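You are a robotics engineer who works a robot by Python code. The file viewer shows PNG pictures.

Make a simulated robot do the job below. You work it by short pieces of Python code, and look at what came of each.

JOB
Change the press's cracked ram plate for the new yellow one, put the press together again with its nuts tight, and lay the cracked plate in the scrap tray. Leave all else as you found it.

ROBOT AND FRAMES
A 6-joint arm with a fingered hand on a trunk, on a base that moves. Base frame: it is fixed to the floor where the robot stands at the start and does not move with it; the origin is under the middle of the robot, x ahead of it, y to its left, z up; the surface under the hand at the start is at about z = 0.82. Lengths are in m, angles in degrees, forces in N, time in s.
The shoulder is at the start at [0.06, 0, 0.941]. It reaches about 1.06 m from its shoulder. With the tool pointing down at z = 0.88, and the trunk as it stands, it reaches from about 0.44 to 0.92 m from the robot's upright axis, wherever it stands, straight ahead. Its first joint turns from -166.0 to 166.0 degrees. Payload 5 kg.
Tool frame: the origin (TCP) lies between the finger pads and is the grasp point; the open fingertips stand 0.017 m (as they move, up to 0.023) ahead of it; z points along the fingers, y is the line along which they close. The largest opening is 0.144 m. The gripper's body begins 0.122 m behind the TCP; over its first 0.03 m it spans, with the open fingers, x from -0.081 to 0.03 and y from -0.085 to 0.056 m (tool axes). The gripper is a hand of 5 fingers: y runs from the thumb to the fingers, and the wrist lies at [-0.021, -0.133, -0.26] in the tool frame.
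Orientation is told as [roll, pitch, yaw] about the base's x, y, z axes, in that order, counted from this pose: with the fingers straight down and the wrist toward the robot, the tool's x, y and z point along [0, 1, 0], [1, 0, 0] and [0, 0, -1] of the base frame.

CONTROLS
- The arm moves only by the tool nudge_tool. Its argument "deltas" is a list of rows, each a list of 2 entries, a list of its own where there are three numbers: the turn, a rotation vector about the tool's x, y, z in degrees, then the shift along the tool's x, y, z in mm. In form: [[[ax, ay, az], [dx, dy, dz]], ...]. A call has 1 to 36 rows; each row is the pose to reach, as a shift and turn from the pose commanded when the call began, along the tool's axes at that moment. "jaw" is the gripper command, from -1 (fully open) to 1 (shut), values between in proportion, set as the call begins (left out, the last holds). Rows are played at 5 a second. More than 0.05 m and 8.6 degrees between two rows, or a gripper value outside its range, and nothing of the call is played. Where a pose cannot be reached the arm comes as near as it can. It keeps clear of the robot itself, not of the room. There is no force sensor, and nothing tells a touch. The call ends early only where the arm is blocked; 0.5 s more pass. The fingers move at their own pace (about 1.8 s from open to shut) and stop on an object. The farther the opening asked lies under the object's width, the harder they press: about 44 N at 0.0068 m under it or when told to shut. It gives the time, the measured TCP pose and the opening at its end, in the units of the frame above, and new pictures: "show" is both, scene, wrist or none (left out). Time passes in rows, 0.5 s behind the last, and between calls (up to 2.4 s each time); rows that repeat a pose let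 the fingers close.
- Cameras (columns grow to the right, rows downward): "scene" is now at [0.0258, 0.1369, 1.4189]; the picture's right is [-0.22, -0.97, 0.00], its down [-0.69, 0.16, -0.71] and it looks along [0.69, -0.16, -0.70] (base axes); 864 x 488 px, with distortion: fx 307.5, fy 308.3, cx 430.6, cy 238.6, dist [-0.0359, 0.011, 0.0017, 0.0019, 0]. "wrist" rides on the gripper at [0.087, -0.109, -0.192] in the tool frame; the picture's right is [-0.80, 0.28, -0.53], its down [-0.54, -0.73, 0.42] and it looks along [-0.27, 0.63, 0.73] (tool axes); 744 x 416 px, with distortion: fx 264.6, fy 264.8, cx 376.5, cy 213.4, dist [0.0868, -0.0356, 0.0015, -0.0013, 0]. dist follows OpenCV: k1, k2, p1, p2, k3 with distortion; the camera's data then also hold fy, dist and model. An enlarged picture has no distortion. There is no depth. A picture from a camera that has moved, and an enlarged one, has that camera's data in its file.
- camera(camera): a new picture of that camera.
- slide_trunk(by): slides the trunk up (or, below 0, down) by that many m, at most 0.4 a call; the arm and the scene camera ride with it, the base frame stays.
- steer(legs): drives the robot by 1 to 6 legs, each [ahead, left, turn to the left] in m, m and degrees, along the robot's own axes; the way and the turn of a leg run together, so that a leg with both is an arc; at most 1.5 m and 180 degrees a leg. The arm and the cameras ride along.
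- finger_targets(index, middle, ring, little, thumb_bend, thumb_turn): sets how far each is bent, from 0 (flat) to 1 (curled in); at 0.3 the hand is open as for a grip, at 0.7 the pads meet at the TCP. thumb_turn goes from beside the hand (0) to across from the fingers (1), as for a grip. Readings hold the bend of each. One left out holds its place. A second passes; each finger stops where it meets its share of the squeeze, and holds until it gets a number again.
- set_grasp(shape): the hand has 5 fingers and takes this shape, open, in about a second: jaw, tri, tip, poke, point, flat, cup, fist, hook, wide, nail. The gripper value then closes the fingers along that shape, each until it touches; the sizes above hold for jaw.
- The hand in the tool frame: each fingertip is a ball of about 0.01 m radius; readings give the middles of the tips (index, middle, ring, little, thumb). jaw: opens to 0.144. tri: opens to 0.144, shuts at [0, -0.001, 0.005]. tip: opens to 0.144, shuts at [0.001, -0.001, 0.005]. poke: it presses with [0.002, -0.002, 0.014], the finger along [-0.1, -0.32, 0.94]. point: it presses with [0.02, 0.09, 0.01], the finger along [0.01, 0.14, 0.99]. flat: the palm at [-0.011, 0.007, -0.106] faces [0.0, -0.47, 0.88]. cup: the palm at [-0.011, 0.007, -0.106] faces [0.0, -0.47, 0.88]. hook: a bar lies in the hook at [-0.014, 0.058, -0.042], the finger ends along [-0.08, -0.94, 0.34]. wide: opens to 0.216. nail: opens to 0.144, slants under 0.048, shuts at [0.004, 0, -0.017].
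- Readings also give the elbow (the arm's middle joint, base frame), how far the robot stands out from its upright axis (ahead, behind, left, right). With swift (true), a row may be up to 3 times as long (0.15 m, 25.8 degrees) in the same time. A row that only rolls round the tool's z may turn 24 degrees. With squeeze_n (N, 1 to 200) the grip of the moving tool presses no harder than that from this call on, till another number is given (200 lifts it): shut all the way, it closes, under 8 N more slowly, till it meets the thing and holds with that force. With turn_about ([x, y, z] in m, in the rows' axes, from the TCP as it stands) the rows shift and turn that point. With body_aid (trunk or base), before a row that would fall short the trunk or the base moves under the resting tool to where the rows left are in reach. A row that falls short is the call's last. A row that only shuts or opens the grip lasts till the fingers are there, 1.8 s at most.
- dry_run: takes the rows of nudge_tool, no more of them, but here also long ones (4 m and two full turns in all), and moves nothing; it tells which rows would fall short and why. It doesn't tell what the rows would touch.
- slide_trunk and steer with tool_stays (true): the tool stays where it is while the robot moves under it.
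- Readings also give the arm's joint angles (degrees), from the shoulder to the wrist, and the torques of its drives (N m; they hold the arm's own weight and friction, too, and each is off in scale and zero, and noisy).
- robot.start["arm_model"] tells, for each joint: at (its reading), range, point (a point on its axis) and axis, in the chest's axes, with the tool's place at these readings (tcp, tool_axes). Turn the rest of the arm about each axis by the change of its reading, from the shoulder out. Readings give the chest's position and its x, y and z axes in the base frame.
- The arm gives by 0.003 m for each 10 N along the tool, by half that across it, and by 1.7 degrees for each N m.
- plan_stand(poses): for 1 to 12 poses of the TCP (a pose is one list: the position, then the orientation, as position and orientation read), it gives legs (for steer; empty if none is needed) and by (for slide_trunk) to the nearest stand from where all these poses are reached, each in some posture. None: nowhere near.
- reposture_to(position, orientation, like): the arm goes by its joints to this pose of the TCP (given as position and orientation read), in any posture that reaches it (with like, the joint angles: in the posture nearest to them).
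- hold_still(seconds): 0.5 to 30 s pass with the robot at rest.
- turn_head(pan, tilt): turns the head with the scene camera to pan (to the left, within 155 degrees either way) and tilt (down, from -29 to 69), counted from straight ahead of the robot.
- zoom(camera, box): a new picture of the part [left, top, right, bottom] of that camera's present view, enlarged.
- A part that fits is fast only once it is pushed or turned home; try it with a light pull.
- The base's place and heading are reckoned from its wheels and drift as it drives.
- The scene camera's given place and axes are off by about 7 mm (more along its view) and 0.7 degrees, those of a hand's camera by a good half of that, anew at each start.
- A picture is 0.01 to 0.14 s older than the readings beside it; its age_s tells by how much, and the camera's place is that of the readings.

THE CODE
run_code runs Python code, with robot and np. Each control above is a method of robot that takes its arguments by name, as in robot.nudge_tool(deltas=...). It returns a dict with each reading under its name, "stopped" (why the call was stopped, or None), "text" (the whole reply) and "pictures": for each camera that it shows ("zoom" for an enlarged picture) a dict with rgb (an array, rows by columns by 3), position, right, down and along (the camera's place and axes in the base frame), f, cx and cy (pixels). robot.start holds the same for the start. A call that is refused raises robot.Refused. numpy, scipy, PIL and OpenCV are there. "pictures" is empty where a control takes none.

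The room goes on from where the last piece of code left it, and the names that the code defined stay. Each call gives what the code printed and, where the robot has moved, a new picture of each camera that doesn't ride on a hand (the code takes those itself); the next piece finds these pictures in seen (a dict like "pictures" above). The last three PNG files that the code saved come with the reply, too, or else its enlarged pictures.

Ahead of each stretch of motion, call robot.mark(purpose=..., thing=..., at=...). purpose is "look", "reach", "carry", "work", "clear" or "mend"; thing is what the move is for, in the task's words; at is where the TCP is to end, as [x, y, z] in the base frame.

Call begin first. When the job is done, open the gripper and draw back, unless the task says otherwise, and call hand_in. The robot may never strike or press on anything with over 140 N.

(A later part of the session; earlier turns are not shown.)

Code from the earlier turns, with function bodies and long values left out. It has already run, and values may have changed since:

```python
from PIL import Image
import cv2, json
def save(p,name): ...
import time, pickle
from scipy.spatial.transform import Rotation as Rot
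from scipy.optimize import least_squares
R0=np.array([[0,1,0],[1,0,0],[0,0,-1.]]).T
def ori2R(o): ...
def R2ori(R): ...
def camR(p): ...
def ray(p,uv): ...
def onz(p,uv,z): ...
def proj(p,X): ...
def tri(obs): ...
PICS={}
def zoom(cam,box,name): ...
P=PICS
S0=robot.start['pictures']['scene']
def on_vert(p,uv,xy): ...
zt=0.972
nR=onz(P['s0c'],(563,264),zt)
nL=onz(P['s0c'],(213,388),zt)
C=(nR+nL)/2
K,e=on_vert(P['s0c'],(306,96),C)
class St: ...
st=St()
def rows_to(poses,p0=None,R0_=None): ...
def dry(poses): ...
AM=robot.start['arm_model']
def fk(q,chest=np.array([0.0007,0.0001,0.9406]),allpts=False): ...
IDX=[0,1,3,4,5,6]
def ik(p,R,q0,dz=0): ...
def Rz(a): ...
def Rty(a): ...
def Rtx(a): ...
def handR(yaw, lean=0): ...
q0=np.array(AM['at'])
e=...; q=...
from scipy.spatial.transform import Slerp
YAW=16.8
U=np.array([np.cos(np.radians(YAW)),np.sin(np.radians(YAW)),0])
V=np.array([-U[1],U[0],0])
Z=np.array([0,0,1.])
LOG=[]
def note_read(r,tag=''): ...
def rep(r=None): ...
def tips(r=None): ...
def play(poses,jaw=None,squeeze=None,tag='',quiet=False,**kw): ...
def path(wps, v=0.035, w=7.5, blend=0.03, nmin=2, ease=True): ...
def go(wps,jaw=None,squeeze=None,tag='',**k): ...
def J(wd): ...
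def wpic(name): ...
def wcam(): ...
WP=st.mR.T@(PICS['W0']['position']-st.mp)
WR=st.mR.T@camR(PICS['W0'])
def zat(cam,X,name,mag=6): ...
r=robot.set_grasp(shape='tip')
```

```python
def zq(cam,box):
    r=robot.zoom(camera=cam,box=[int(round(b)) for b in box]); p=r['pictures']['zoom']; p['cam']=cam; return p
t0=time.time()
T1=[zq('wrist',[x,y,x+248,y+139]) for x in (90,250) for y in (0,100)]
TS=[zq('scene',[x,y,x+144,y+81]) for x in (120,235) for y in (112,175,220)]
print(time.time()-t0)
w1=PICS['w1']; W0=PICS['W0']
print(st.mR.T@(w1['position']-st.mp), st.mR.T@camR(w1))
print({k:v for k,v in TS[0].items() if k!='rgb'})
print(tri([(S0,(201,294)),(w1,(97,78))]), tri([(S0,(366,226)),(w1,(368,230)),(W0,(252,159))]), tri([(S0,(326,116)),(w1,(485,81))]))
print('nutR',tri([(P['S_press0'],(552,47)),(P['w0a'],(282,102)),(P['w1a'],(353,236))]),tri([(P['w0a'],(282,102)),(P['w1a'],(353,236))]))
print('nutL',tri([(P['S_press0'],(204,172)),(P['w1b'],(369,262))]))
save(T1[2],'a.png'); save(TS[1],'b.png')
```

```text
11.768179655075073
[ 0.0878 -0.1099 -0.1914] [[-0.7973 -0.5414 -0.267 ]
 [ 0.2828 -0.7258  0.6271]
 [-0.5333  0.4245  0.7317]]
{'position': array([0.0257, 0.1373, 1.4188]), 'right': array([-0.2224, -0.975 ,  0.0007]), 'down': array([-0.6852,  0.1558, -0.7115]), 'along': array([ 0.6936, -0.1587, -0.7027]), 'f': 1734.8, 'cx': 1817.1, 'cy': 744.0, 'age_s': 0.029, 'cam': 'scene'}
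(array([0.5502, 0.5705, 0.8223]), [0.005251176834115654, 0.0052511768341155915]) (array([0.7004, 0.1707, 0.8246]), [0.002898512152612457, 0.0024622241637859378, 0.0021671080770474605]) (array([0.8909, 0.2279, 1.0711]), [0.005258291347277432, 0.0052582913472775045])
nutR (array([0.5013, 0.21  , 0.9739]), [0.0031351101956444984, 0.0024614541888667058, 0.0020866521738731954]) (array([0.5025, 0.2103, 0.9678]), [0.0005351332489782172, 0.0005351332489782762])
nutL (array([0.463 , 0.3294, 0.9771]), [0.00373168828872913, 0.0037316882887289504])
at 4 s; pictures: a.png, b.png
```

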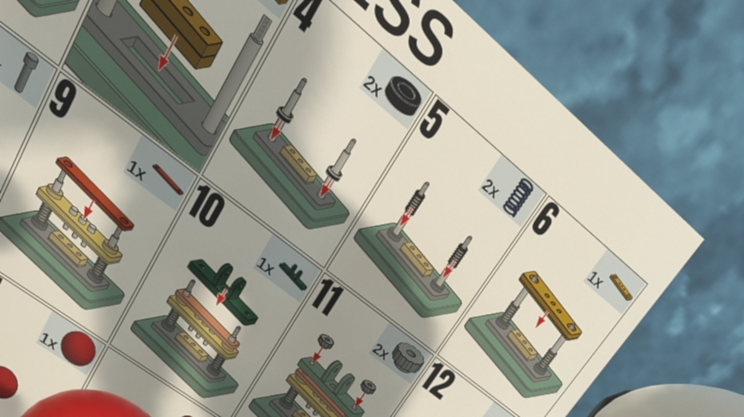

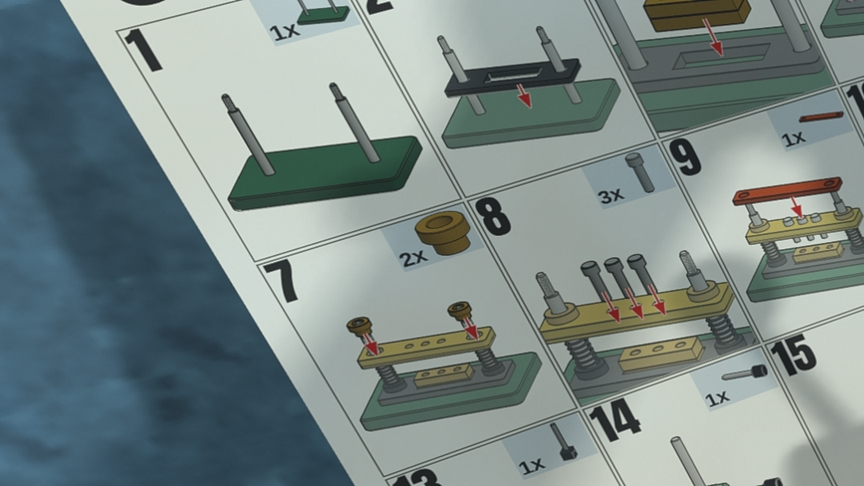

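```python
def pinproj(p,pos,R,X):
    c=(X-pos)@R; x=c[...,0]/c[...,2]; y=c[...,1]/c[...,2]
    if p.get('dist') is not None:
        k1,k2,p1,p2,k3=p['dist']; r2=x*x+y*y; g=1+k1*r2+k2*r2*r2
        x,y=x*g+2*p1*x*y+p2*(r2+2*x*x), y*g+p1*(r2+2*y*y)+2*p2*x*y
        bad=r2>2.2
    else: bad=np.zeros(x.shape,bool)
    u=x*p['f']+p['cx']; v=y*p.get('fy',p['f'])+p['cy']
    bad=bad|(c[...,2]<0.02); u=np.where(bad,-1e4,u); v=np.where(bad,-1e4,v)
    return np.stack([u,v],-1)
RES=0.0004
cO=np.array([0.5502,0.5705,0.8223]); cA=np.array([0.7004,0.1707,0.8223])-cO; cA/=np.linalg.norm(cA)
cB=np.array([0.8909,0.2279,1.0711])-np.array([0.7004,0.1707,0.8223]); cB-=cA*(cB@cA); cB/=np.linalg.norm(cB)
NW,NH=1100,830
ii,jj=np.meshgrid(np.arange(NW),np.arange(NH))
G0=cO+((ii*RES-0.005)[...,None])*cA+(((NH-jj)*RES-0.005)[...,None])*cB
SPOS0=TS[0]['position'].copy(); SR0=camR(TS[0])
def gray(p): return cv2.cvtColor(p['rgb'],cv2.COLOR_RGB2GRAY).astype(np.float32)
def warp(tiles,pos,R,G):
    acc=np.zeros(G.shape[:2],np.float32); ws=np.zeros(G.shape[:2],np.float32)
    for p in tiles:
        uv=pinproj(p,pos,R,G).astype(np.float32); H,W=p['rgb'].shape[:2]
        w=np.clip(np.minimum(np.minimum(uv[...,0]-1,W-2-uv[...,0]),np.minimum(uv[...,1]-1,H-2-uv[...,1]))/20,0,1)*(p['f']/1000)**4
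        acc+=w*cv2.remap(gray(p),uv[...,0],uv[...,1],cv2.INTER_CUBIC); ws+=w
    return acc/np.maximum(ws,1e-9),ws>0
TS+= [zq('scene',[120,140,264,221]),zq('scene',[235,140,379,221])]
REF,RM=warp(TS,SPOS0,SR0,G0)
I1,M1=warp(T1,T1[0]['position'],camR(T1[0]),G0)
Image.fromarray(np.clip(REF,0,255).astype(np.uint8)).save('a.png'); Image.fromarray(np.clip(I1,0,255).astype(np.uint8)).save('b.png')
```

```text
at 4 s; pictures: a.png, b.png
```

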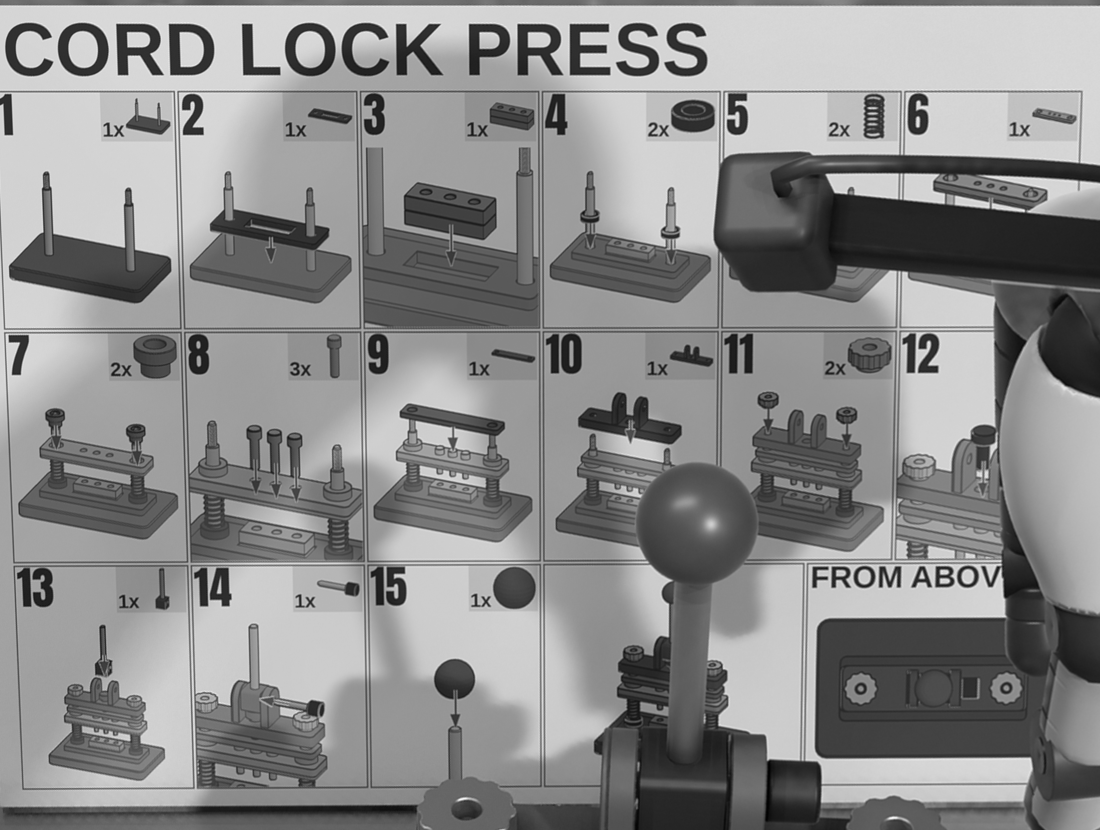

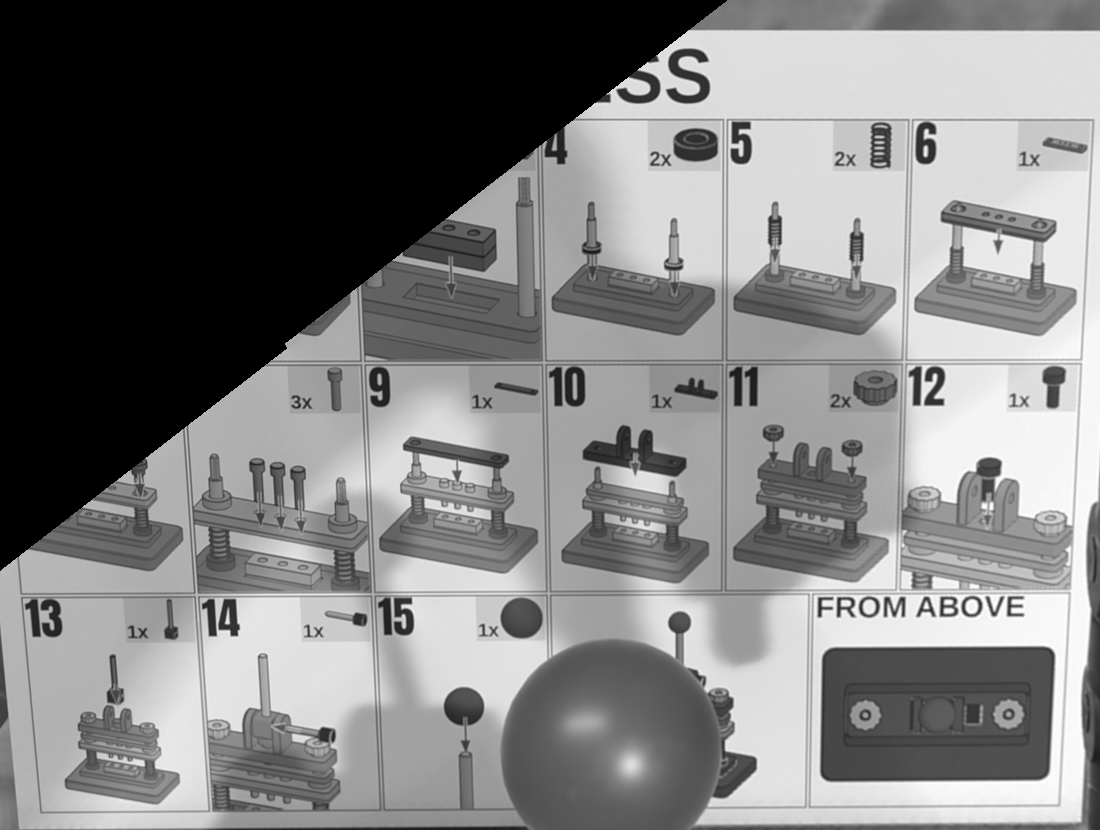

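```python
def norm_img(I,M):
    m=M.astype(np.float32); b=cv2.GaussianBlur(I*m,(0,0),10)/np.maximum(cv2.GaussianBlur(m,(0,0),10),1e-3)
    return np.where(M,I/np.maximum(b,5)-1,0).astype(np.float32)
def u8(I): return np.clip(128+I*160,0,255).astype(np.uint8)
def sift_H(A,MA,B,MB):
    s=cv2.SIFT_create(4000); er=lambda M:cv2.erode(M.astype(np.uint8),np.ones((9,9),np.uint8))
    ka,da=s.detectAndCompute(u8(A),er(MA)); kb,db=s.detectAndCompute(u8(B),er(MB))
    if da is None or db is None: return None,0
    m=[a for a,b in cv2.BFMatcher().knnMatch(da,db,k=2) if a.distance<0.8*b.distance and np.linalg.norm(np.array(ka[a.queryIdx].pt)-kb[a.trainIdx].pt)<90]
    if len(m)<8: return None,0
    H,inl=cv2.findHomography(np.float32([ka[a.queryIdx].pt for a in m]),np.float32([kb[a.trainIdx].pt for a in m]),cv2.RANSAC,2.0)
    return H,(0 if H is None else int(inl.sum()))
def ncc_match(A,MA,B,MB,pts,hw=16,sr=4,thr=0.8):
    out=[]
    for k,(x,y) in enumerate(pts):
        x=int(x);y=int(y);e=hw+sr
        if x<e or y<e or x>=A.shape[1]-e or y>=A.shape[0]-e: continue
        if not(MA[y-hw:y+hw+1,x-hw:x+hw+1].all() and MB[y-e:y+e+1,x-e:x+e+1].all()): continue
        c=cv2.matchTemplate(B[y-e:y+e+1,x-e:x+e+1],A[y-hw:y+hw+1,x-hw:x+hw+1],cv2.TM_CCOEFF_NORMED)
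        j,i=np.unravel_index(c.argmax(),c.shape)
        if c[j,i]<thr or i in(0,2*sr) or j in(0,2*sr): continue
        g=np.array([(c[j,i+1]-c[j,i-1])/2,(c[j+1,i]-c[j-1,i])/2]); hxy=(c[j+1,i+1]+c[j-1,i-1]-c[j+1,i-1]-c[j-1,i+1])/4
        Hs=np.array([[c[j,i+1]+c[j,i-1]-2*c[j,i],hxy],[hxy,c[j+1,i]+c[j-1,i]-2*c[j,i]]])
        if np.linalg.det(Hs)<=0: continue
        d=-np.linalg.solve(Hs,g)
        if np.abs(d).max()>1: continue
        out.append((k,x+i-sr+d[0],y+j-sr+d[1]))
    return np.array(out)
RM2=RM.copy(); RM2[140:305,705:]=False; RM2[250:,985:]=False; RM2[455:600,628:765]=False; RM2[560:,662:722]=False; RM2[715:,595:830]=False; RM2[775:]=False; RM2[:10]=False
M1b=M1.copy(); M1b[630:,495:730]=False; M1b[480:,1080:]=False
An=norm_img(REF,RM2); Bn=norm_img(I1,M1b)
H,n=sift_H(An,RM2,Bn,M1b); print(n)
def feats(A,M,n=500): 
    return cv2.goodFeaturesToTrack(cv2.GaussianBlur(A,(0,0),1.2),n,0.02,16,mask=cv2.erode(M.astype(np.uint8),np.ones((35,35),np.uint8)),blockSize=13)[:,0]
F=feats(An,RM2)
for it in range(3):
    Bw=cv2.warpPerspective(Bn,H,(NW,NH),flags=cv2.INTER_CUBIC|cv2.WARP_INVERSE_MAP); Mw=cv2.warpPerspective(M1b.astype(np.uint8),H,(NW,NH),flags=cv2.INTER_NEAREST|cv2.WARP_INVERSE_MAP)>0
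    m=ncc_match(An,RM2,Bw,Mw,F); src=F[m[:,0].astype(int)]
    dH,inl=cv2.findHomography(src,m[:,1:].astype(np.float32),cv2.RANSAC,0.6); H=H@dH
    print(len(m),inl.sum(),np.std(cv2.perspectiveTransform(src[None],dH)[0]-m[:,1:],axis=0))
Bw=cv2.warpPerspective(Bn,H,(NW,NH),flags=cv2.INTER_CUBIC|cv2.WARP_INVERSE_MAP)
wa=cv2.GaussianBlur(cv2.erode(RM2.astype(np.uint8),np.ones((9,9),np.uint8)).astype(np.float32),(0,0),2); wb=Mw.astype(np.float32)*0.05
REFN=((An*wa+Bw*wb)/np.maximum(wa+wb,1e-6)).astype(np.float32); REFM=RM2|Mw; REFM[795:]=False; REFM[:10]=False; REFM[:,1085:]=False
F=feats(REFN,REFM,600); print(len(F))
v=cv2.cvtColor(u8(REFN),cv2.COLOR_GRAY2RGB)
for x,y in F: cv2.circle(v,(int(x),int(y)),2,(255,0,0),-1)
Image.fromarray(v).save('a.png')
```

```text
903
245 245 [0.0782 0.0692]
245 245 [0.078  0.0691]
245 245 [0.0779 0.0691]
470
at 4 s; pictures: a.png
```

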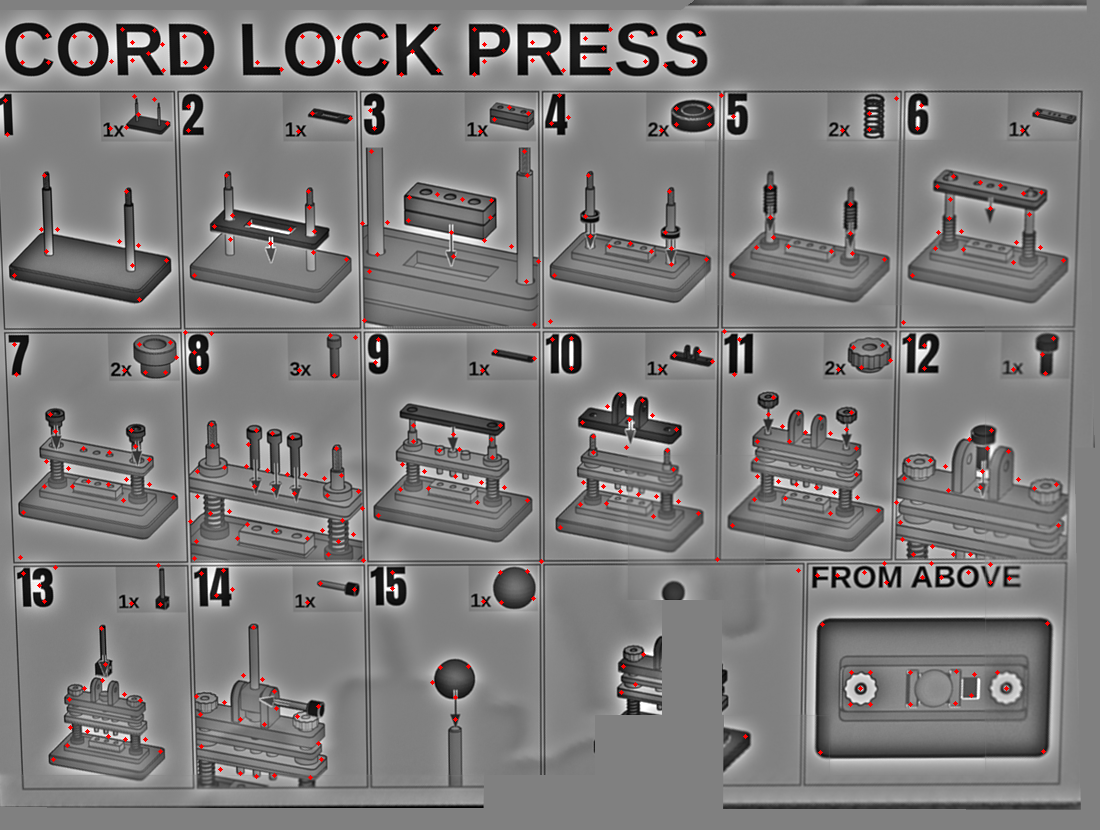

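```python
from scipy.sparse import lil_matrix
def refray(px):
    px=np.asarray(px,float); X=cO+((px[...,0]*RES-0.005)[...,None])*cA+(((NH-px[...,1])*RES-0.005)[...,None])*cB
    c=(X-SPOS0)@SR0; return c/c[...,2:3]
FR=refray(F); GR=refray(np.stack([ii,jj],-1))
nn=np.cross(cA,cB); m0=(SR0.T@nn)/np.dot(nn,cO-SPOS0)
cal=St(); cal.m=m0.copy(); cal.corr={'scene':np.zeros(6),'wrist':np.zeros(6)}
STOPS=[dict(name='ref',cam='scene',pos=SPOS0,R=SR0,d=np.zeros(6),idx=None)]
ex=lambda r:Rot.from_rotvec(r).as_matrix()
def apply(pos,R,c): return pos+R@c[3:],R@ex(c[:3])
def stop_pose(s,corr=None,d=None):
    p,R=apply(s['pos'],s['R'],(corr or cal.corr)[s['cam']]); return apply(p,R,s['d'] if d is None else d)
def cardpts(rays,m=None,pose=None):
    m=cal.m if m is None else m; p,R=pose or stop_pose(STOPS[0]); return p+(rays/(rays@m)[...,None])@R.T
def add_stop(name,tiles,cam='wrist',thr=0.8,tcp=None):
    s=dict(name=name,cam=cam,pos=np.array(tiles[0]['position']),R=camR(tiles[0]),d=np.zeros(6),idx=None,tcp=tcp,tiles=tiles)
    G=cardpts(GR); p,R=stop_pose(s); I,M=warp(tiles,p,R,G); B=norm_img(I,M)
    res=max(t['f'] for t in tiles); A=REFN if res>500 else cv2.GaussianBlur(REFN,(0,0),1.8)
    H,n=sift_H(A,REFM,B,M)
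    if H is None or n<10: print(name,'no card match'); STOPS.append(s); return s
    for it in range(2):
        Bw=cv2.warpPerspective(B,H,(NW,NH),flags=cv2.INTER_CUBIC|cv2.WARP_INVERSE_MAP); Mw=cv2.warpPerspective(M.astype(np.uint8),H,(NW,NH),flags=cv2.INTER_NEAREST|cv2.WARP_INVERSE_MAP)>0
        m=ncc_match(A,REFM,Bw,Mw,F,thr=thr)
        if len(m)<8: print(name,'few matches'); STOPS.append(s); return s
        k=m[:,0].astype(int); px=cv2.perspectiveTransform(m[None,:,1:].astype(np.float64),H)[0]
        H,inl=cv2.findHomography(F[k].astype(np.float64),px,cv2.RANSAC,0.7 if res>500 else 1.5)
    inl=inl[:,0]>0; c=(cardpts(refray(px[inl]))-p)@R
    s['idx']=k[inl]; s['obs']=c[:,:2]/c[:,2:3]; s['sig']=0.5/res
    STOPS.append(s); print(name,'card pts',inl.sum()); return s
SIGP={'wrist':np.r_[[np.radians(0.06)]*3,[0.0003]*3],'scene':np.r_[[np.radians(0.02)]*3,[0.0002]*3]}
SIGC={'wrist':np.r_[[np.radians(0.4)]*3,[0.003]*3],'scene':np.r_[[np.radians(0.6)]*3,0.005,0.005,0.008]}
def ba(verbose=True):
    S=[s for s in STOPS if s['idx'] is not None or s['name']=='ref']
    x0=np.r_[cal.m,cal.corr['scene'],cal.corr['wrist'],np.concatenate([s['d'] for s in S])]
    for s in S[1:]: s['sub']=np.unique(np.linspace(0,len(s['idx'])-1,min(80,len(s['idx']))).astype(int))
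    def f(x):
        corr={'scene':x[3:9],'wrist':x[9:15]}; D=x[15:].reshape(-1,6)
        X=cardpts(FR,x[:3],stop_pose(S[0],corr,D[0])); out=[corr['scene']/SIGC['scene'],corr['wrist']/SIGC['wrist'],D[0]/SIGP['scene']]
        for s,d in zip(S[1:],D[1:]):
            p,R=stop_pose(s,corr,d); c=(X[s['idx'][s['sub']]]-p)@R
            out+= [d/SIGP[s['cam']],((c[:,:2]/c[:,2:3]-s['obs'][s['sub']])/s['sig']).ravel()]
        return np.concatenate(out)
    r=least_squares(f,x0,x_scale=np.r_[[.01]*3,[.001]*(len(x0)-3)],method='lm'); x=r.x
    cal.m=x[:3]; cal.corr={'scene':x[3:9],'wrist':x[9:15]}
    sd=np.sqrt(np.diag(np.linalg.inv(r.jac.T@r.jac)))
    for s,d in zip(S,x[15:].reshape(-1,6)): s['d']=d
    fm=lambda c:np.r_[np.degrees(c[:3]),c[3:]*1000].round(2)
    if verbose:
        print('scene',fm(x[3:9]),'sd',fm(sd[3:9])); print('wrist',fm(x[9:15]),'sd',fm(sd[9:15]))
        X=cardpts(FR)
        for s in S[1:][-verbose if verbose>1 else 0:]:
            p,R=stop_pose(s); c=(X[s['idx']]-p)@R
            print(' ',s['name'],fm(s['d']),'rms px',round(float(np.std(c[:,:2]/c[:,2:3]-s['obs'])*0.5/s['sig']),2))
def fixed(p):
    # picture with its calibrated pose
    best=None
    for s in STOPS:
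        if s['cam']==p['cam'] and np.allclose(s['pos'],p['position'],atol=6e-5) and np.allclose(s['R'],camR(p),atol=2e-4): best=s
    pos,R=stop_pose(best) if best else apply(np.array(p['position']),camR(p),cal.corr[p['cam']])
    q=dict(p); q.update(position=pos,right=R[:,0],down=R[:,1],along=R[:,2]); return q
for n in ('S0','S_press0'): PICS[n]['cam']='scene'
add_stop('w1',T1,tcp=w1['tcp']); add_stop('W0',[W0,P['w0a'],P['w0b']][:1],thr=0.7,tcp=W0['tcp']); add_stop('S0',[P['s0c'],P['s0b'],P['s0e']],cam='scene')
ba()
fx=lambda n:fixed(PICS[n])
print('nutR',tri([(fx('S_press0'),(552,47)),(fx('w0a'),(282,102)),(fx('w1a'),(353,236))]))
print('nutL',tri([(fx('S_press0'),(204,172)),(fx('w1b'),(369,262))]))
```

```text
w1 card pts 329
W0 card pts 86
S0 card pts 111
scene [-0.03  0.07 -0.23 -1.23  2.87 17.76] sd [0.23 0.26 0.23 2.87 3.09 2.79]
wrist [ 0.07  0.04 -0.23  2.57 -1.   -0.96] sd [0.28 0.22 0.24 2.45 2.73 2.88]
  w1 [ 0.02 -0.01  0.   -0.02 -0.08 -0.01] rms px 0.07
  W0 [-0.02  0.01 -0.01  0.04  0.07  0.01] rms px 0.08
  S0 [-0.01 -0.    0.01 -0.01 -0.    0.05] rms px 0.17
nutR (array([0.5038, 0.2089, 0.9691]), [0.0004143992816028313, 0.00025331843923020813, 0.0003006470729354966])
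nutL (array([0.4669, 0.3286, 0.9689]), [0.00031667684452189176, 0.0003166768445220063])
at 4 s; pictures: none, as the robot has not moved
```

```python
def circ(c,r,n=48,ax=Z,a0=0,a1=360):
    ax=np.array(ax,float); e1=U-ax*(U@ax) if abs(U@ax)<0.9 else V-ax*(V@ax); e1/=np.linalg.norm(e1); e2=np.cross(ax,e1)
    t=np.radians(np.linspace(a0,a1,n))[:,None]; return np.array(c)+r*(np.cos(t)*e1+np.sin(t)*e2)
def sph(p,c,r): 
    d=np.array(c)-p['position']; return circ(c,r,ax=d/np.linalg.norm(d))
def show(p,curves=(),name='a.png',sc=1.5,crop=None,grid=0,gamma=1):
    im=p['rgb']
    if gamma!=1: im=(255*(im/255.)**gamma).astype(np.uint8)
    x0,y0=0,0
    if crop is not None: x0,y0,x1,y1=crop; im=im[y0:y1,x0:x1]
    im=cv2.resize(im,None,fx=sc,fy=sc,interpolation=cv2.INTER_CUBIC).copy()
    cols=[(255,0,0),(0,255,255),(255,0,255),(255,255,0),(0,80,255),(255,255,255)]
    for k,c in enumerate(curves):
        uv=(proj(p,c)-[x0,y0]+0.5)*sc-0.5
        if len(uv)==1: cv2.drawMarker(im,tuple(int(round(t)) for t in np.clip(uv[0],-5000,5000)),cols[k%6],cv2.MARKER_CROSS,12,1)
        else: cv2.polylines(im,[np.round(np.clip(uv,-5000,5000)*16).astype(np.int32)],False,cols[k%6],1,cv2.LINE_AA,4)
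    if grid:
        for x in range(-(-x0//grid)*grid,x0+int(im.shape[1]/sc),grid):
            X=int((x-x0+.5)*sc); cv2.line(im,(X,0),(X,8),(255,255,0)); cv2.putText(im,str(x),(X+2,20),0,0.4,(255,255,0))
        for y in range(-(-y0//grid)*grid,y0+int(im.shape[0]/sc),grid):
            Y=int((y-y0+.5)*sc); cv2.line(im,(0,Y),(8,Y),(255,255,0)); cv2.putText(im,str(y),(10,Y+4),0,0.4,(255,255,0))
    Image.fromarray(im).save(name)
def uvz(X): return np.array([X@U,X@V,X[2]])
def W_(u,v,z): return u*U+v*V+z*Z
nR=np.array([0.5038,0.2089,0.969]); nL=np.array([0.4669,0.3286,0.969]); C=(nR+nL)/2
YAW=17.0; U=np.array([np.cos(np.radians(YAW)),np.sin(np.radians(YAW)),0]); V=np.array([-U[1],U[0],0])
print('head corner',uvz(tri([(fx('S_press0'),(615,93)),(fx('w0a'),(328,192)),(fx('w1a'),(312,349))])[0]-C))
print('base corner',tri([(fx('S_press0'),(738,335)),(fx('w0a'),(402,386))]))
print('pin end',uvz(tri([(fx('S_press0'),(481,46)),(fx('w0a'),(153,42))])[0]-C))
print('knob',tri([(fx('s0c'),(306,96)),(fx('w1'),(280,160))]))
print('card BR',tri([(fx('w1a'),(586,103)),(fx('w0a'),(686,65)),(fx('w0b'),(108,179))]))
a=fixed(zat('wrist',nL,'w1c',6)); b=fixed(zat('wrist',nR,'w1d',6)); c=fixed(zat('wrist',st.mp+0.005*U,'w1e',2.6))
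tp=st.mp+tips()@st.mR.T
show(a,[circ(nL,0.004),circ(nL,0.016),circ(nL-0.008*Z,0.016,a0=90,a1=270)],'a.png')
show(b,[circ(nR,0.004),circ(nR,0.016),circ(nR-0.008*Z,0.016,a0=90,a1=270)],'b.png')
show(c,[sph(c,tp[0],0.01),sph(c,tp[4],0.01)],'c.png',gamma=0.6)
```

```text
head corner [-0.0173 -0.0754 -0.0207]
base corner (array([0.462 , 0.1591, 0.8269]), [0.0004938332067073548, 0.0004938332067073442])
pin end [ 0.001  -0.0383  0.0121]
knob (array([0.4842, 0.2686, 1.0751]), [0.0005864455327964387, 0.0005864455327963429])
card BR (array([0.7063, 0.1688, 0.8171]), [0.00022284148792967406, 0.0005936999369172671, 0.0007316306264874129])
at 4 s; pictures: a.png, b.png, c.png
```

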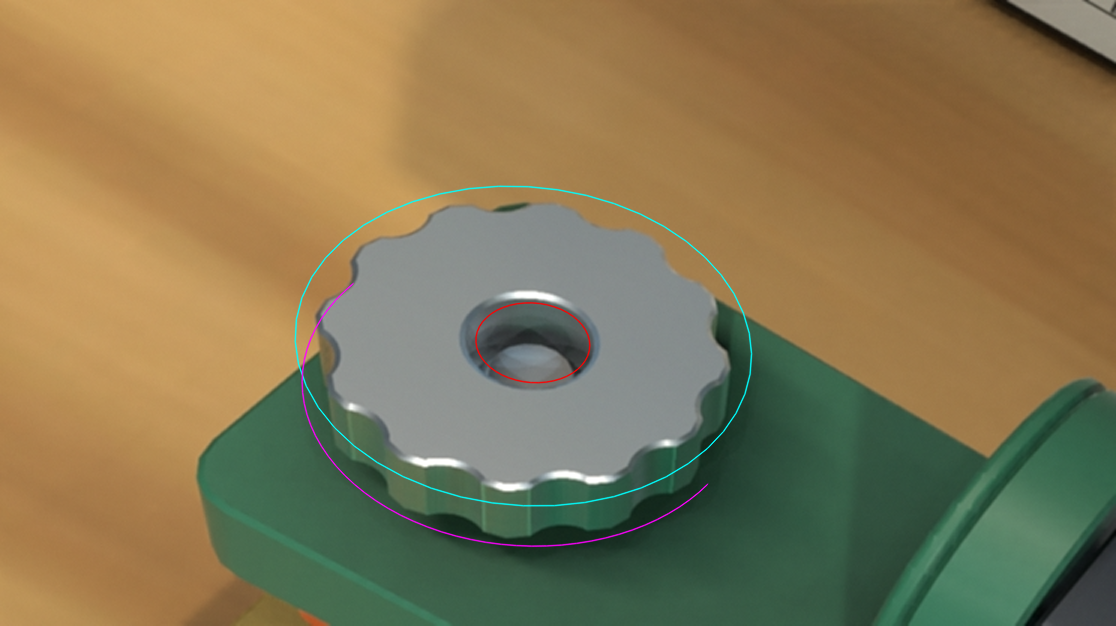

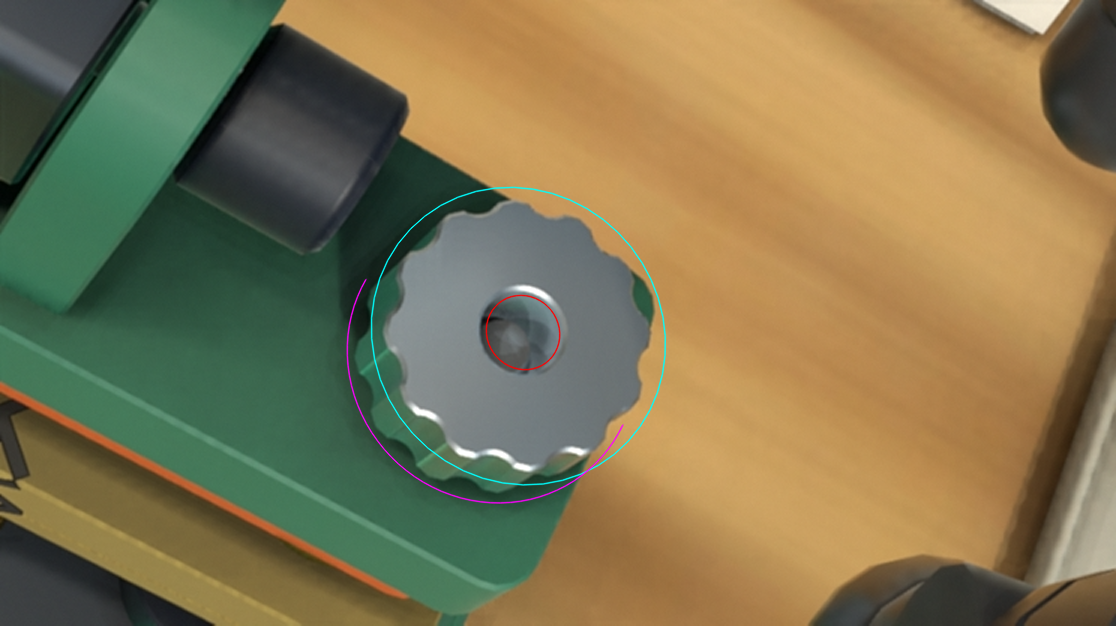

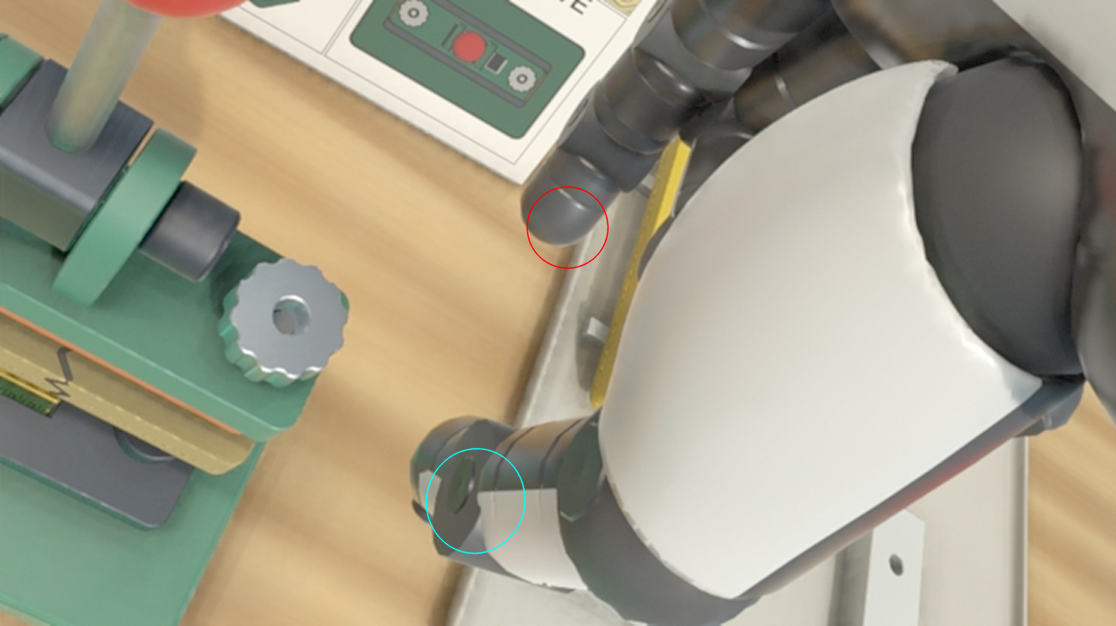

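```python
def camat(p,R):
    pos,Rc=apply(p+R@WP,R@WR,cal.corr['wrist'])
    return dict(position=pos,right=Rc[:,0],down=Rc[:,1],along=Rc[:,2],f=264.6,fy=264.8,cx=376.5,cy=213.4,dist=PICS['W0']['dist'])
def card_tiles(maxn=3,mag=3):
    c=camat(st.mp,st.mR); uv=pinproj(c,c['position'],camR(c),cardpts(FR))
    ok=(uv[:,0]>5)&(uv[:,0]<739)&(uv[:,1]>5)&(uv[:,1]<411)&~((uv[:,0]>400)&(uv[:,1]>130+(uv[:,0]-470).clip(0)*0.42))
    uv=uv[ok]; T=[]; w,h=744/mag,416/mag
    while len(uv)>12 and len(T)<maxn:
        best=max(((x,y) for x in np.linspace(0,744-w,14) for y in np.linspace(0,416-h,10)),key=lambda b:((uv[:,0]>b[0]+8)&(uv[:,0]<b[0]+w-8)&(uv[:,1]>b[1]+8)&(uv[:,1]<b[1]+h-8)).sum())
        T.append(zq('wrist',[best[0],best[1],best[0]+w,best[1]+h]))
        uv=uv[~((uv[:,0]>best[0])&(uv[:,0]<best[0]+w)&(uv[:,1]>best[1])&(uv[:,1]<best[1]+h))]
    return T
def calstop(name,maxn=3,doba=True):
    T=card_tiles(maxn)
    if not T: print('card not in view'); return
    s=add_stop(name,T,tcp=(st.mp.copy(),st.mR.copy())); s['cmd']=(st.p.copy(),st.R.copy())
    if doba and s['idx'] is not None: ba(3)
    return s
for y in (-45,-30,0,45):
    c=camat(nR+0.02*Z,handR(YAW+y,-20)); uv=pinproj(c,c['position'],camR(c),cardpts(FR))
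    print(y,((uv[:,0]>5)&(uv[:,0]<739)&(uv[:,1]>5)&(uv[:,1]<411)).sum(),proj(c,[nR,nL]).round(0).tolist())
print(dry([(nR+0.02*Z,handR(YAW+y,-20)) for y in (-45,0,45)]))
robot.mark(purpose='reach',thing='right nut of the press',at=[float(x) for x in nR])
go([(nR+0.022*Z-0.003*V,handR(YAW-45,-20))],jaw=J(0.046))
wpic('w2'); calstop('w2'); zat('wrist',nR,'w2a',4); zat('scene',nR,'s2a',6)
```

```text
-45 348 [[368.0, 279.0], [210.0, 347.0]]
-30 395 [[368.0, 279.0], [209.0, 301.0]]
0 422 [[368.0, 279.0], [240.0, 230.0]]
45 470 [[368.0, 279.0], [319.0, 182.0]]
every row is in reach
fingertips at the last pose, as now bent (base frame): [[0.518, 0.241, 0.983], [0.531, 0.188, 1.047], [0.551, 0.172, 1.051], [0.567, 0.162, 1.054], [0.485, 0.178, 0.985]]
t 5.9 pos [0.5029, 0.2052, 0.9891] ori [19.8, -0.1, -28.2] w 0.0465 | err mm [-1.8 -0.8 -1.9] deg [-0.22  0.01 -0.2 ] stopped: None
w2 card pts 328
scene [-0.01  0.21 -0.08  0.07  4.37 19.59] sd [0.17 0.16 0.18 2.41 2.6  2.48]
wrist [ 0.14  0.12 -0.04  3.    5.15 -3.04] sd [0.11 0.12 0.17 1.12 0.91 2.64]
  W0 [ 0.01 -0.01 -0.    0.05  0.02 -0.09] rms px 0.09
  S0 [-0.01 -0.    0.01 -0.01  0.    0.05] rms px 0.17
  w2 [-0.04  0.    0.02 -0.16  0.11  0.37] rms px 0.1
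at 6 s; pictures: scene, w2.png, w2a.png, s2a.png
```

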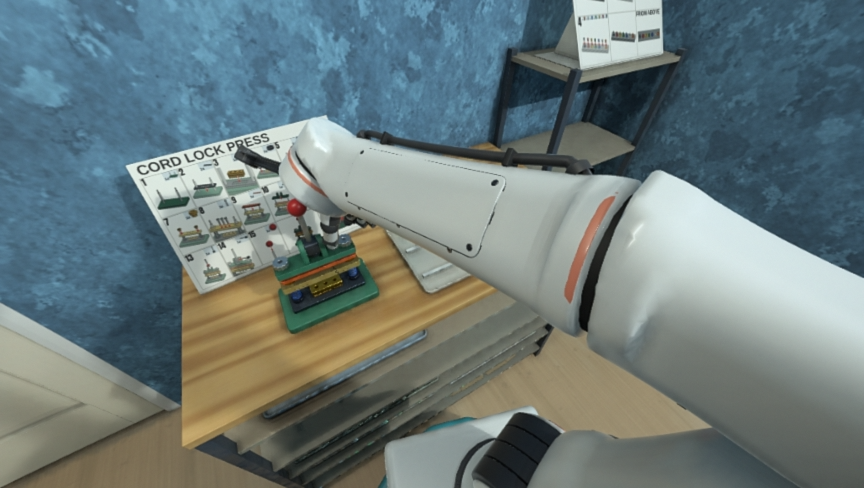

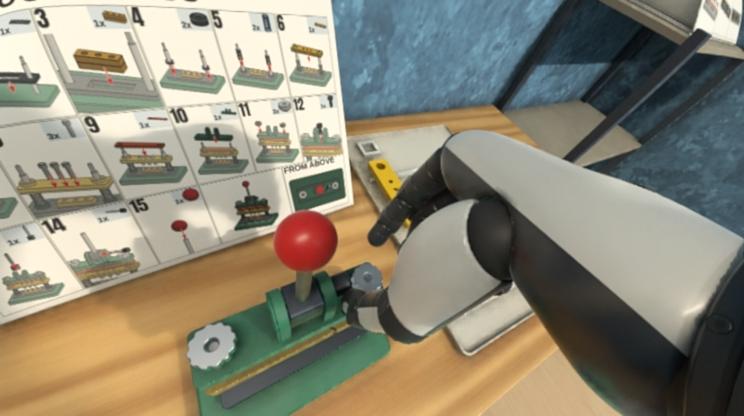

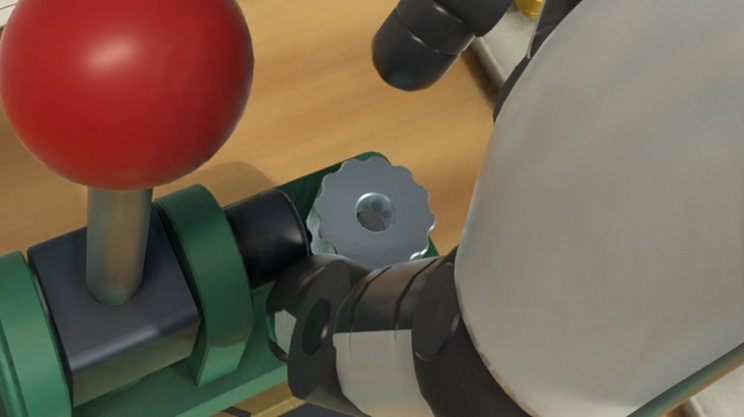

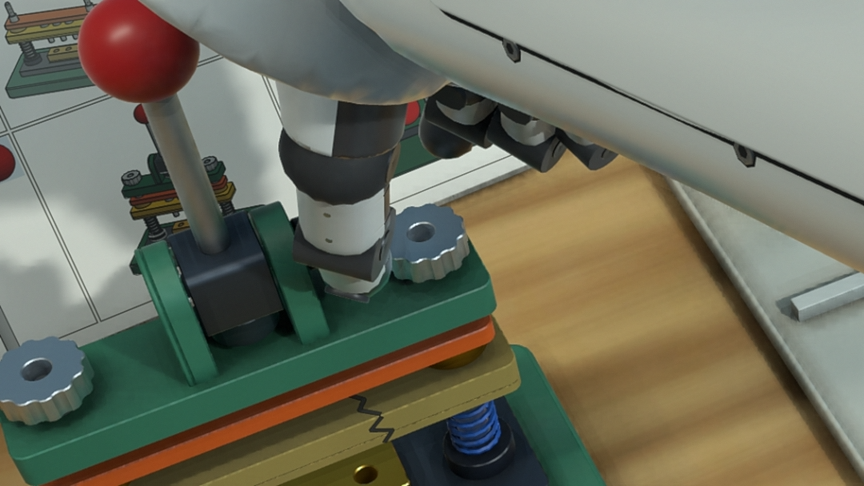

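```python
from scipy.ndimage import map_coordinates, gaussian_filter
def edge_find(p,X,sr,closed=False,minc=4):
    if '_g' not in p: p['_g']=gaussian_filter(p['rgb'].astype(np.float32),(0.8,0.8,0))
    uv=proj(p,X); t=np.gradient(uv,axis=0); t/=np.linalg.norm(t,axis=1,keepdims=True)+1e-9; n=np.c_[-t[:,1],t[:,0]]
    s=np.arange(-sr-1,sr+1.01,0.25); H,Wd=p['rgb'].shape[:2]
    prof=0
    for o in (-1,0,1):
        Q=uv[:,None,:]+o*t[:,None,:]+s[None,:,None]*n[:,None,:]
        prof=prof+np.stack([map_coordinates(p['_g'][...,c],[Q[...,1],Q[...,0]],order=1,mode='nearest') for c in range(3)],-1)/3
    g=np.linalg.norm(prof[:,8:]-prof[:,:-8],axis=-1)/2; ss=s[4:-4]
    k=(g*np.exp(-0.5*(ss/(1.2*sr))**2)).argmax(1); gm=g[np.arange(len(k)),k]
    ok=(gm>minc)&(k>0)&(k<len(ss)-1)&(uv[:,0]>sr)&(uv[:,0]<Wd-sr)&(uv[:,1]>sr)&(uv[:,1]<H-sr)
    return uv+ss[k][:,None]*n,n,ok
def efit(model,x0,srs=(8,5,3),prior=None,minc=4,verbose=True):
    # model(x) -> list of (picture, Nx3 curve)
    x=np.array(x0,float)
    for sr in srs:
        E=[edge_find(p,X,sr,minc=minc) for p,X in model(x)]
        def f(y):
            o=[((proj(p,X)-e)*n).sum(1)[ok] for (p,X),(e,n,ok) in zip(model(y),E)]
            if prior is not None: o.append((y-np.array(x0))/np.array(prior))
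            return np.concatenate(o)
        r=least_squares(f,x,loss='cauchy',f_scale=max(0.7,sr/5),x_scale=1e-3,diff_step=None); x=r.x
    if verbose: print('fit: n',len(r.fun),'med|res|',round(float(np.median(np.abs(r.fun))),2))
    return x
def line(a,b,n=20): return np.linspace(np.array(a,float),np.array(b,float),n)
X,e=tri([(fx('S_press0'),(552,47)),(fx('w0a'),(282,102)),(fx('w1d'),(349,220)),(fx('w2a'),(376,212)),(fx('s2a'),(420,232))]); print(X,np.array(e)*1000); nR=X
wl=zat('wrist',nL,'w2b',4)
print(tri([(fx('S_press0'),(204,172)),(fx('w1c'),(353,226)),(fx('s2a'),(36,369))]))
nL=tri([(fx('S_press0'),(204,172)),(fx('w1c'),(353,226)),(fx('s2a'),(36,369))])[0]; C=(nR+nL)/2
print(np.linalg.norm(nR-nL),np.degrees(np.arctan2(nR[0]-nL[0],nL[1]-nR[1])))
def rect(c,hu,hv,u=None,v=None):
    u=U if u is None else u; v=V if v is None else v
    return np.array([c+a*hu*u+b*hv*v for a,b in((-1,-1),(1,-1),(1,1),(-1,1),(-1,-1))])
cv=[rect(C-0.011*Z,0.018,0.077),rect(C-0.026*Z,0.018,0.077),circ(nR,0.0145),circ(nL,0.0145)]
show(fx('S_press0'),cv,'a.png'); show(fx('w2b'),cv,'b.png'); show(fx('w0a'),cv,'c.png')
```

```text
[0.498  0.2047 0.9724] [0.0636 0.2486 0.1142 0.1186 0.4163]
(array([0.4617, 0.3228, 0.9729]), [0.0001734410415846208, 9.055626252803542e-05, 0.0002321047672245298])
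0.12353909334082364 17.06735127558538
at 6 s; pictures: a.png, b.png, c.png
```

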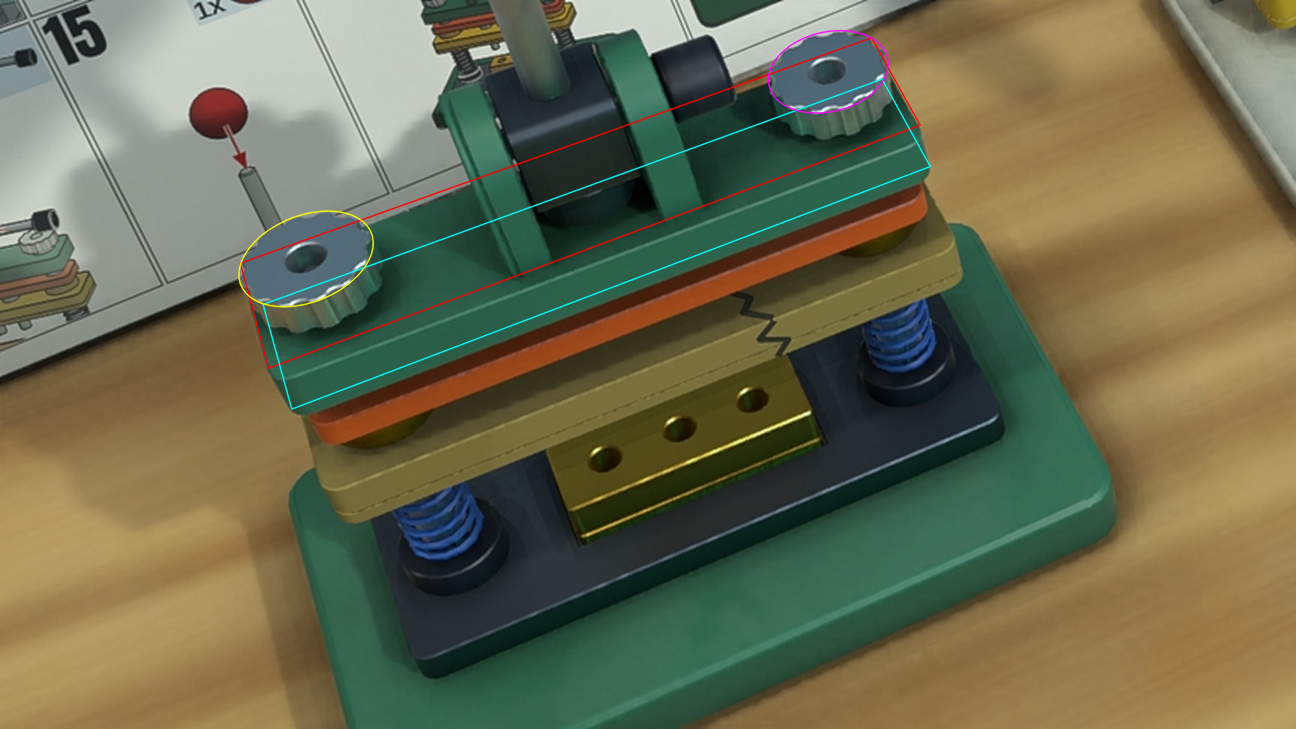

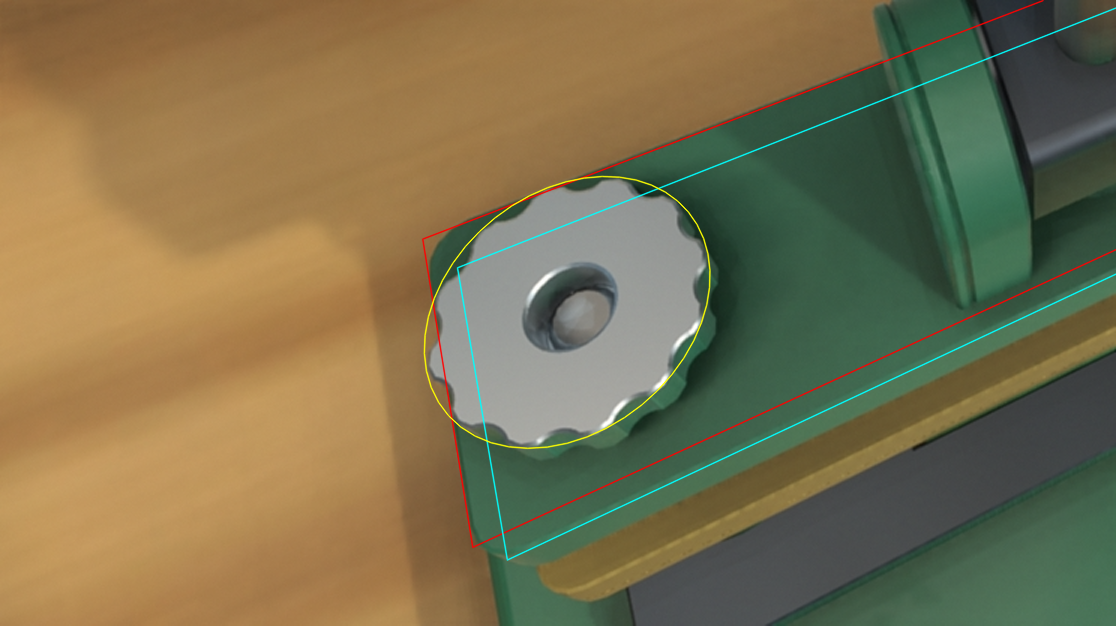

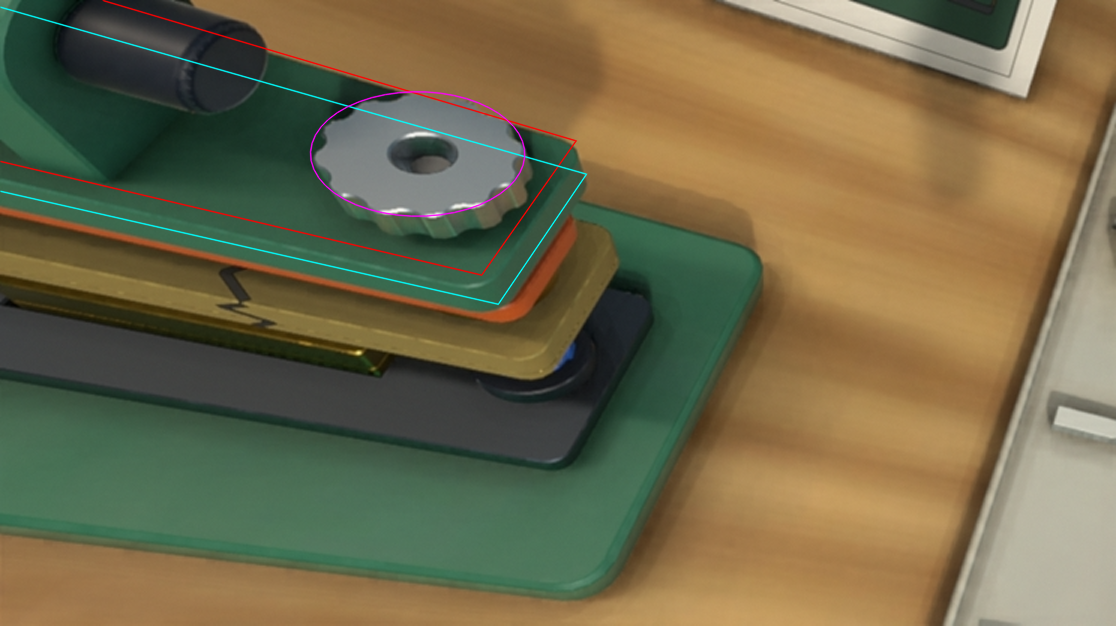

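```python
OFF=np.array([0,0,0.005])
def gp(g,R,off=None): 
    off=OFF if off is None else np.array(off); return (np.array(g)-R@off,R)
for s in STOPS:
    if s.get('tcp') is not None: print(s['name'],s['tcp'][1].T@(s['pos']-s['tcp'][0]), np.degrees(Rot.from_matrix(WR.T@s['tcp'][1].T@s['R']).as_rotvec()))
g=nR-0.004*Z
go([gp(g+0.012*Z,handR(YAW-45,-20)),gp(g,handR(YAW-45,-20))],jaw=J(0.042),v=0.01,blend=0.005)
print(tips(), st.mp+st.mR@OFF-g)
calstop('w3'); a=fixed(zat('wrist',nR,'w3a',4)); b=fixed(zat('scene',nR,'s3a',6))
tp=st.mp+tips()@st.mR.T
for p,n in((a,'a.png'),(b,'b.png')): show(p,[sph(p,tp[0],0.01),sph(p,tp[4],0.01),circ(nR,0.0143)],n,gamma=0.7)
```

```text
w1 [ 0.0878 -0.1099 -0.1914] [ 0.0085 -0.1154  0.1622]
W0 [ 0.0879 -0.1103 -0.1902] [0. 0. 0.]
w2 [ 0.0879 -0.109  -0.1924] [-0.02   -0.1326 -0.0209]
t 7.2 pos [0.4974, 0.2041, 0.9724] ori [19.8, -0.1, -28.2] w 0.0428 | err mm [ 0.2  0.9 -0.7] deg [-0.22  0.01 -0.2 ] stopped: None
[[-0.0001  0.0312  0.0057]
 [-0.0116 -0.0051 -0.067 ]
 [-0.0344 -0.0105 -0.0793]
 [-0.0517 -0.011  -0.0875]
 [ 0.0004 -0.0329  0.004 ]] [ 0.0002  0.0009 -0.0007]
w3 card pts 282
scene [-0.    0.23 -0.08 -0.49  4.76 19.37] sd [0.17 0.16 0.17 2.37 2.57 2.47]
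wrist [ 0.11  0.11 -0.04  2.75  4.79 -2.76] sd [0.1  0.11 0.17 1.07 0.88 2.63]
  S0 [-0.01 -0.    0.01 -0.01  0.    0.05] rms px 0.17
  w2 [-0.04 -0.    0.01 -0.36  0.29  0.35] rms px 0.11
  w3 [-0.01  0.    0.02  0.19 -0.2   0.03] rms px 0.11
at 7 s; pictures: scene, s3a.png, a.png, b.png
```

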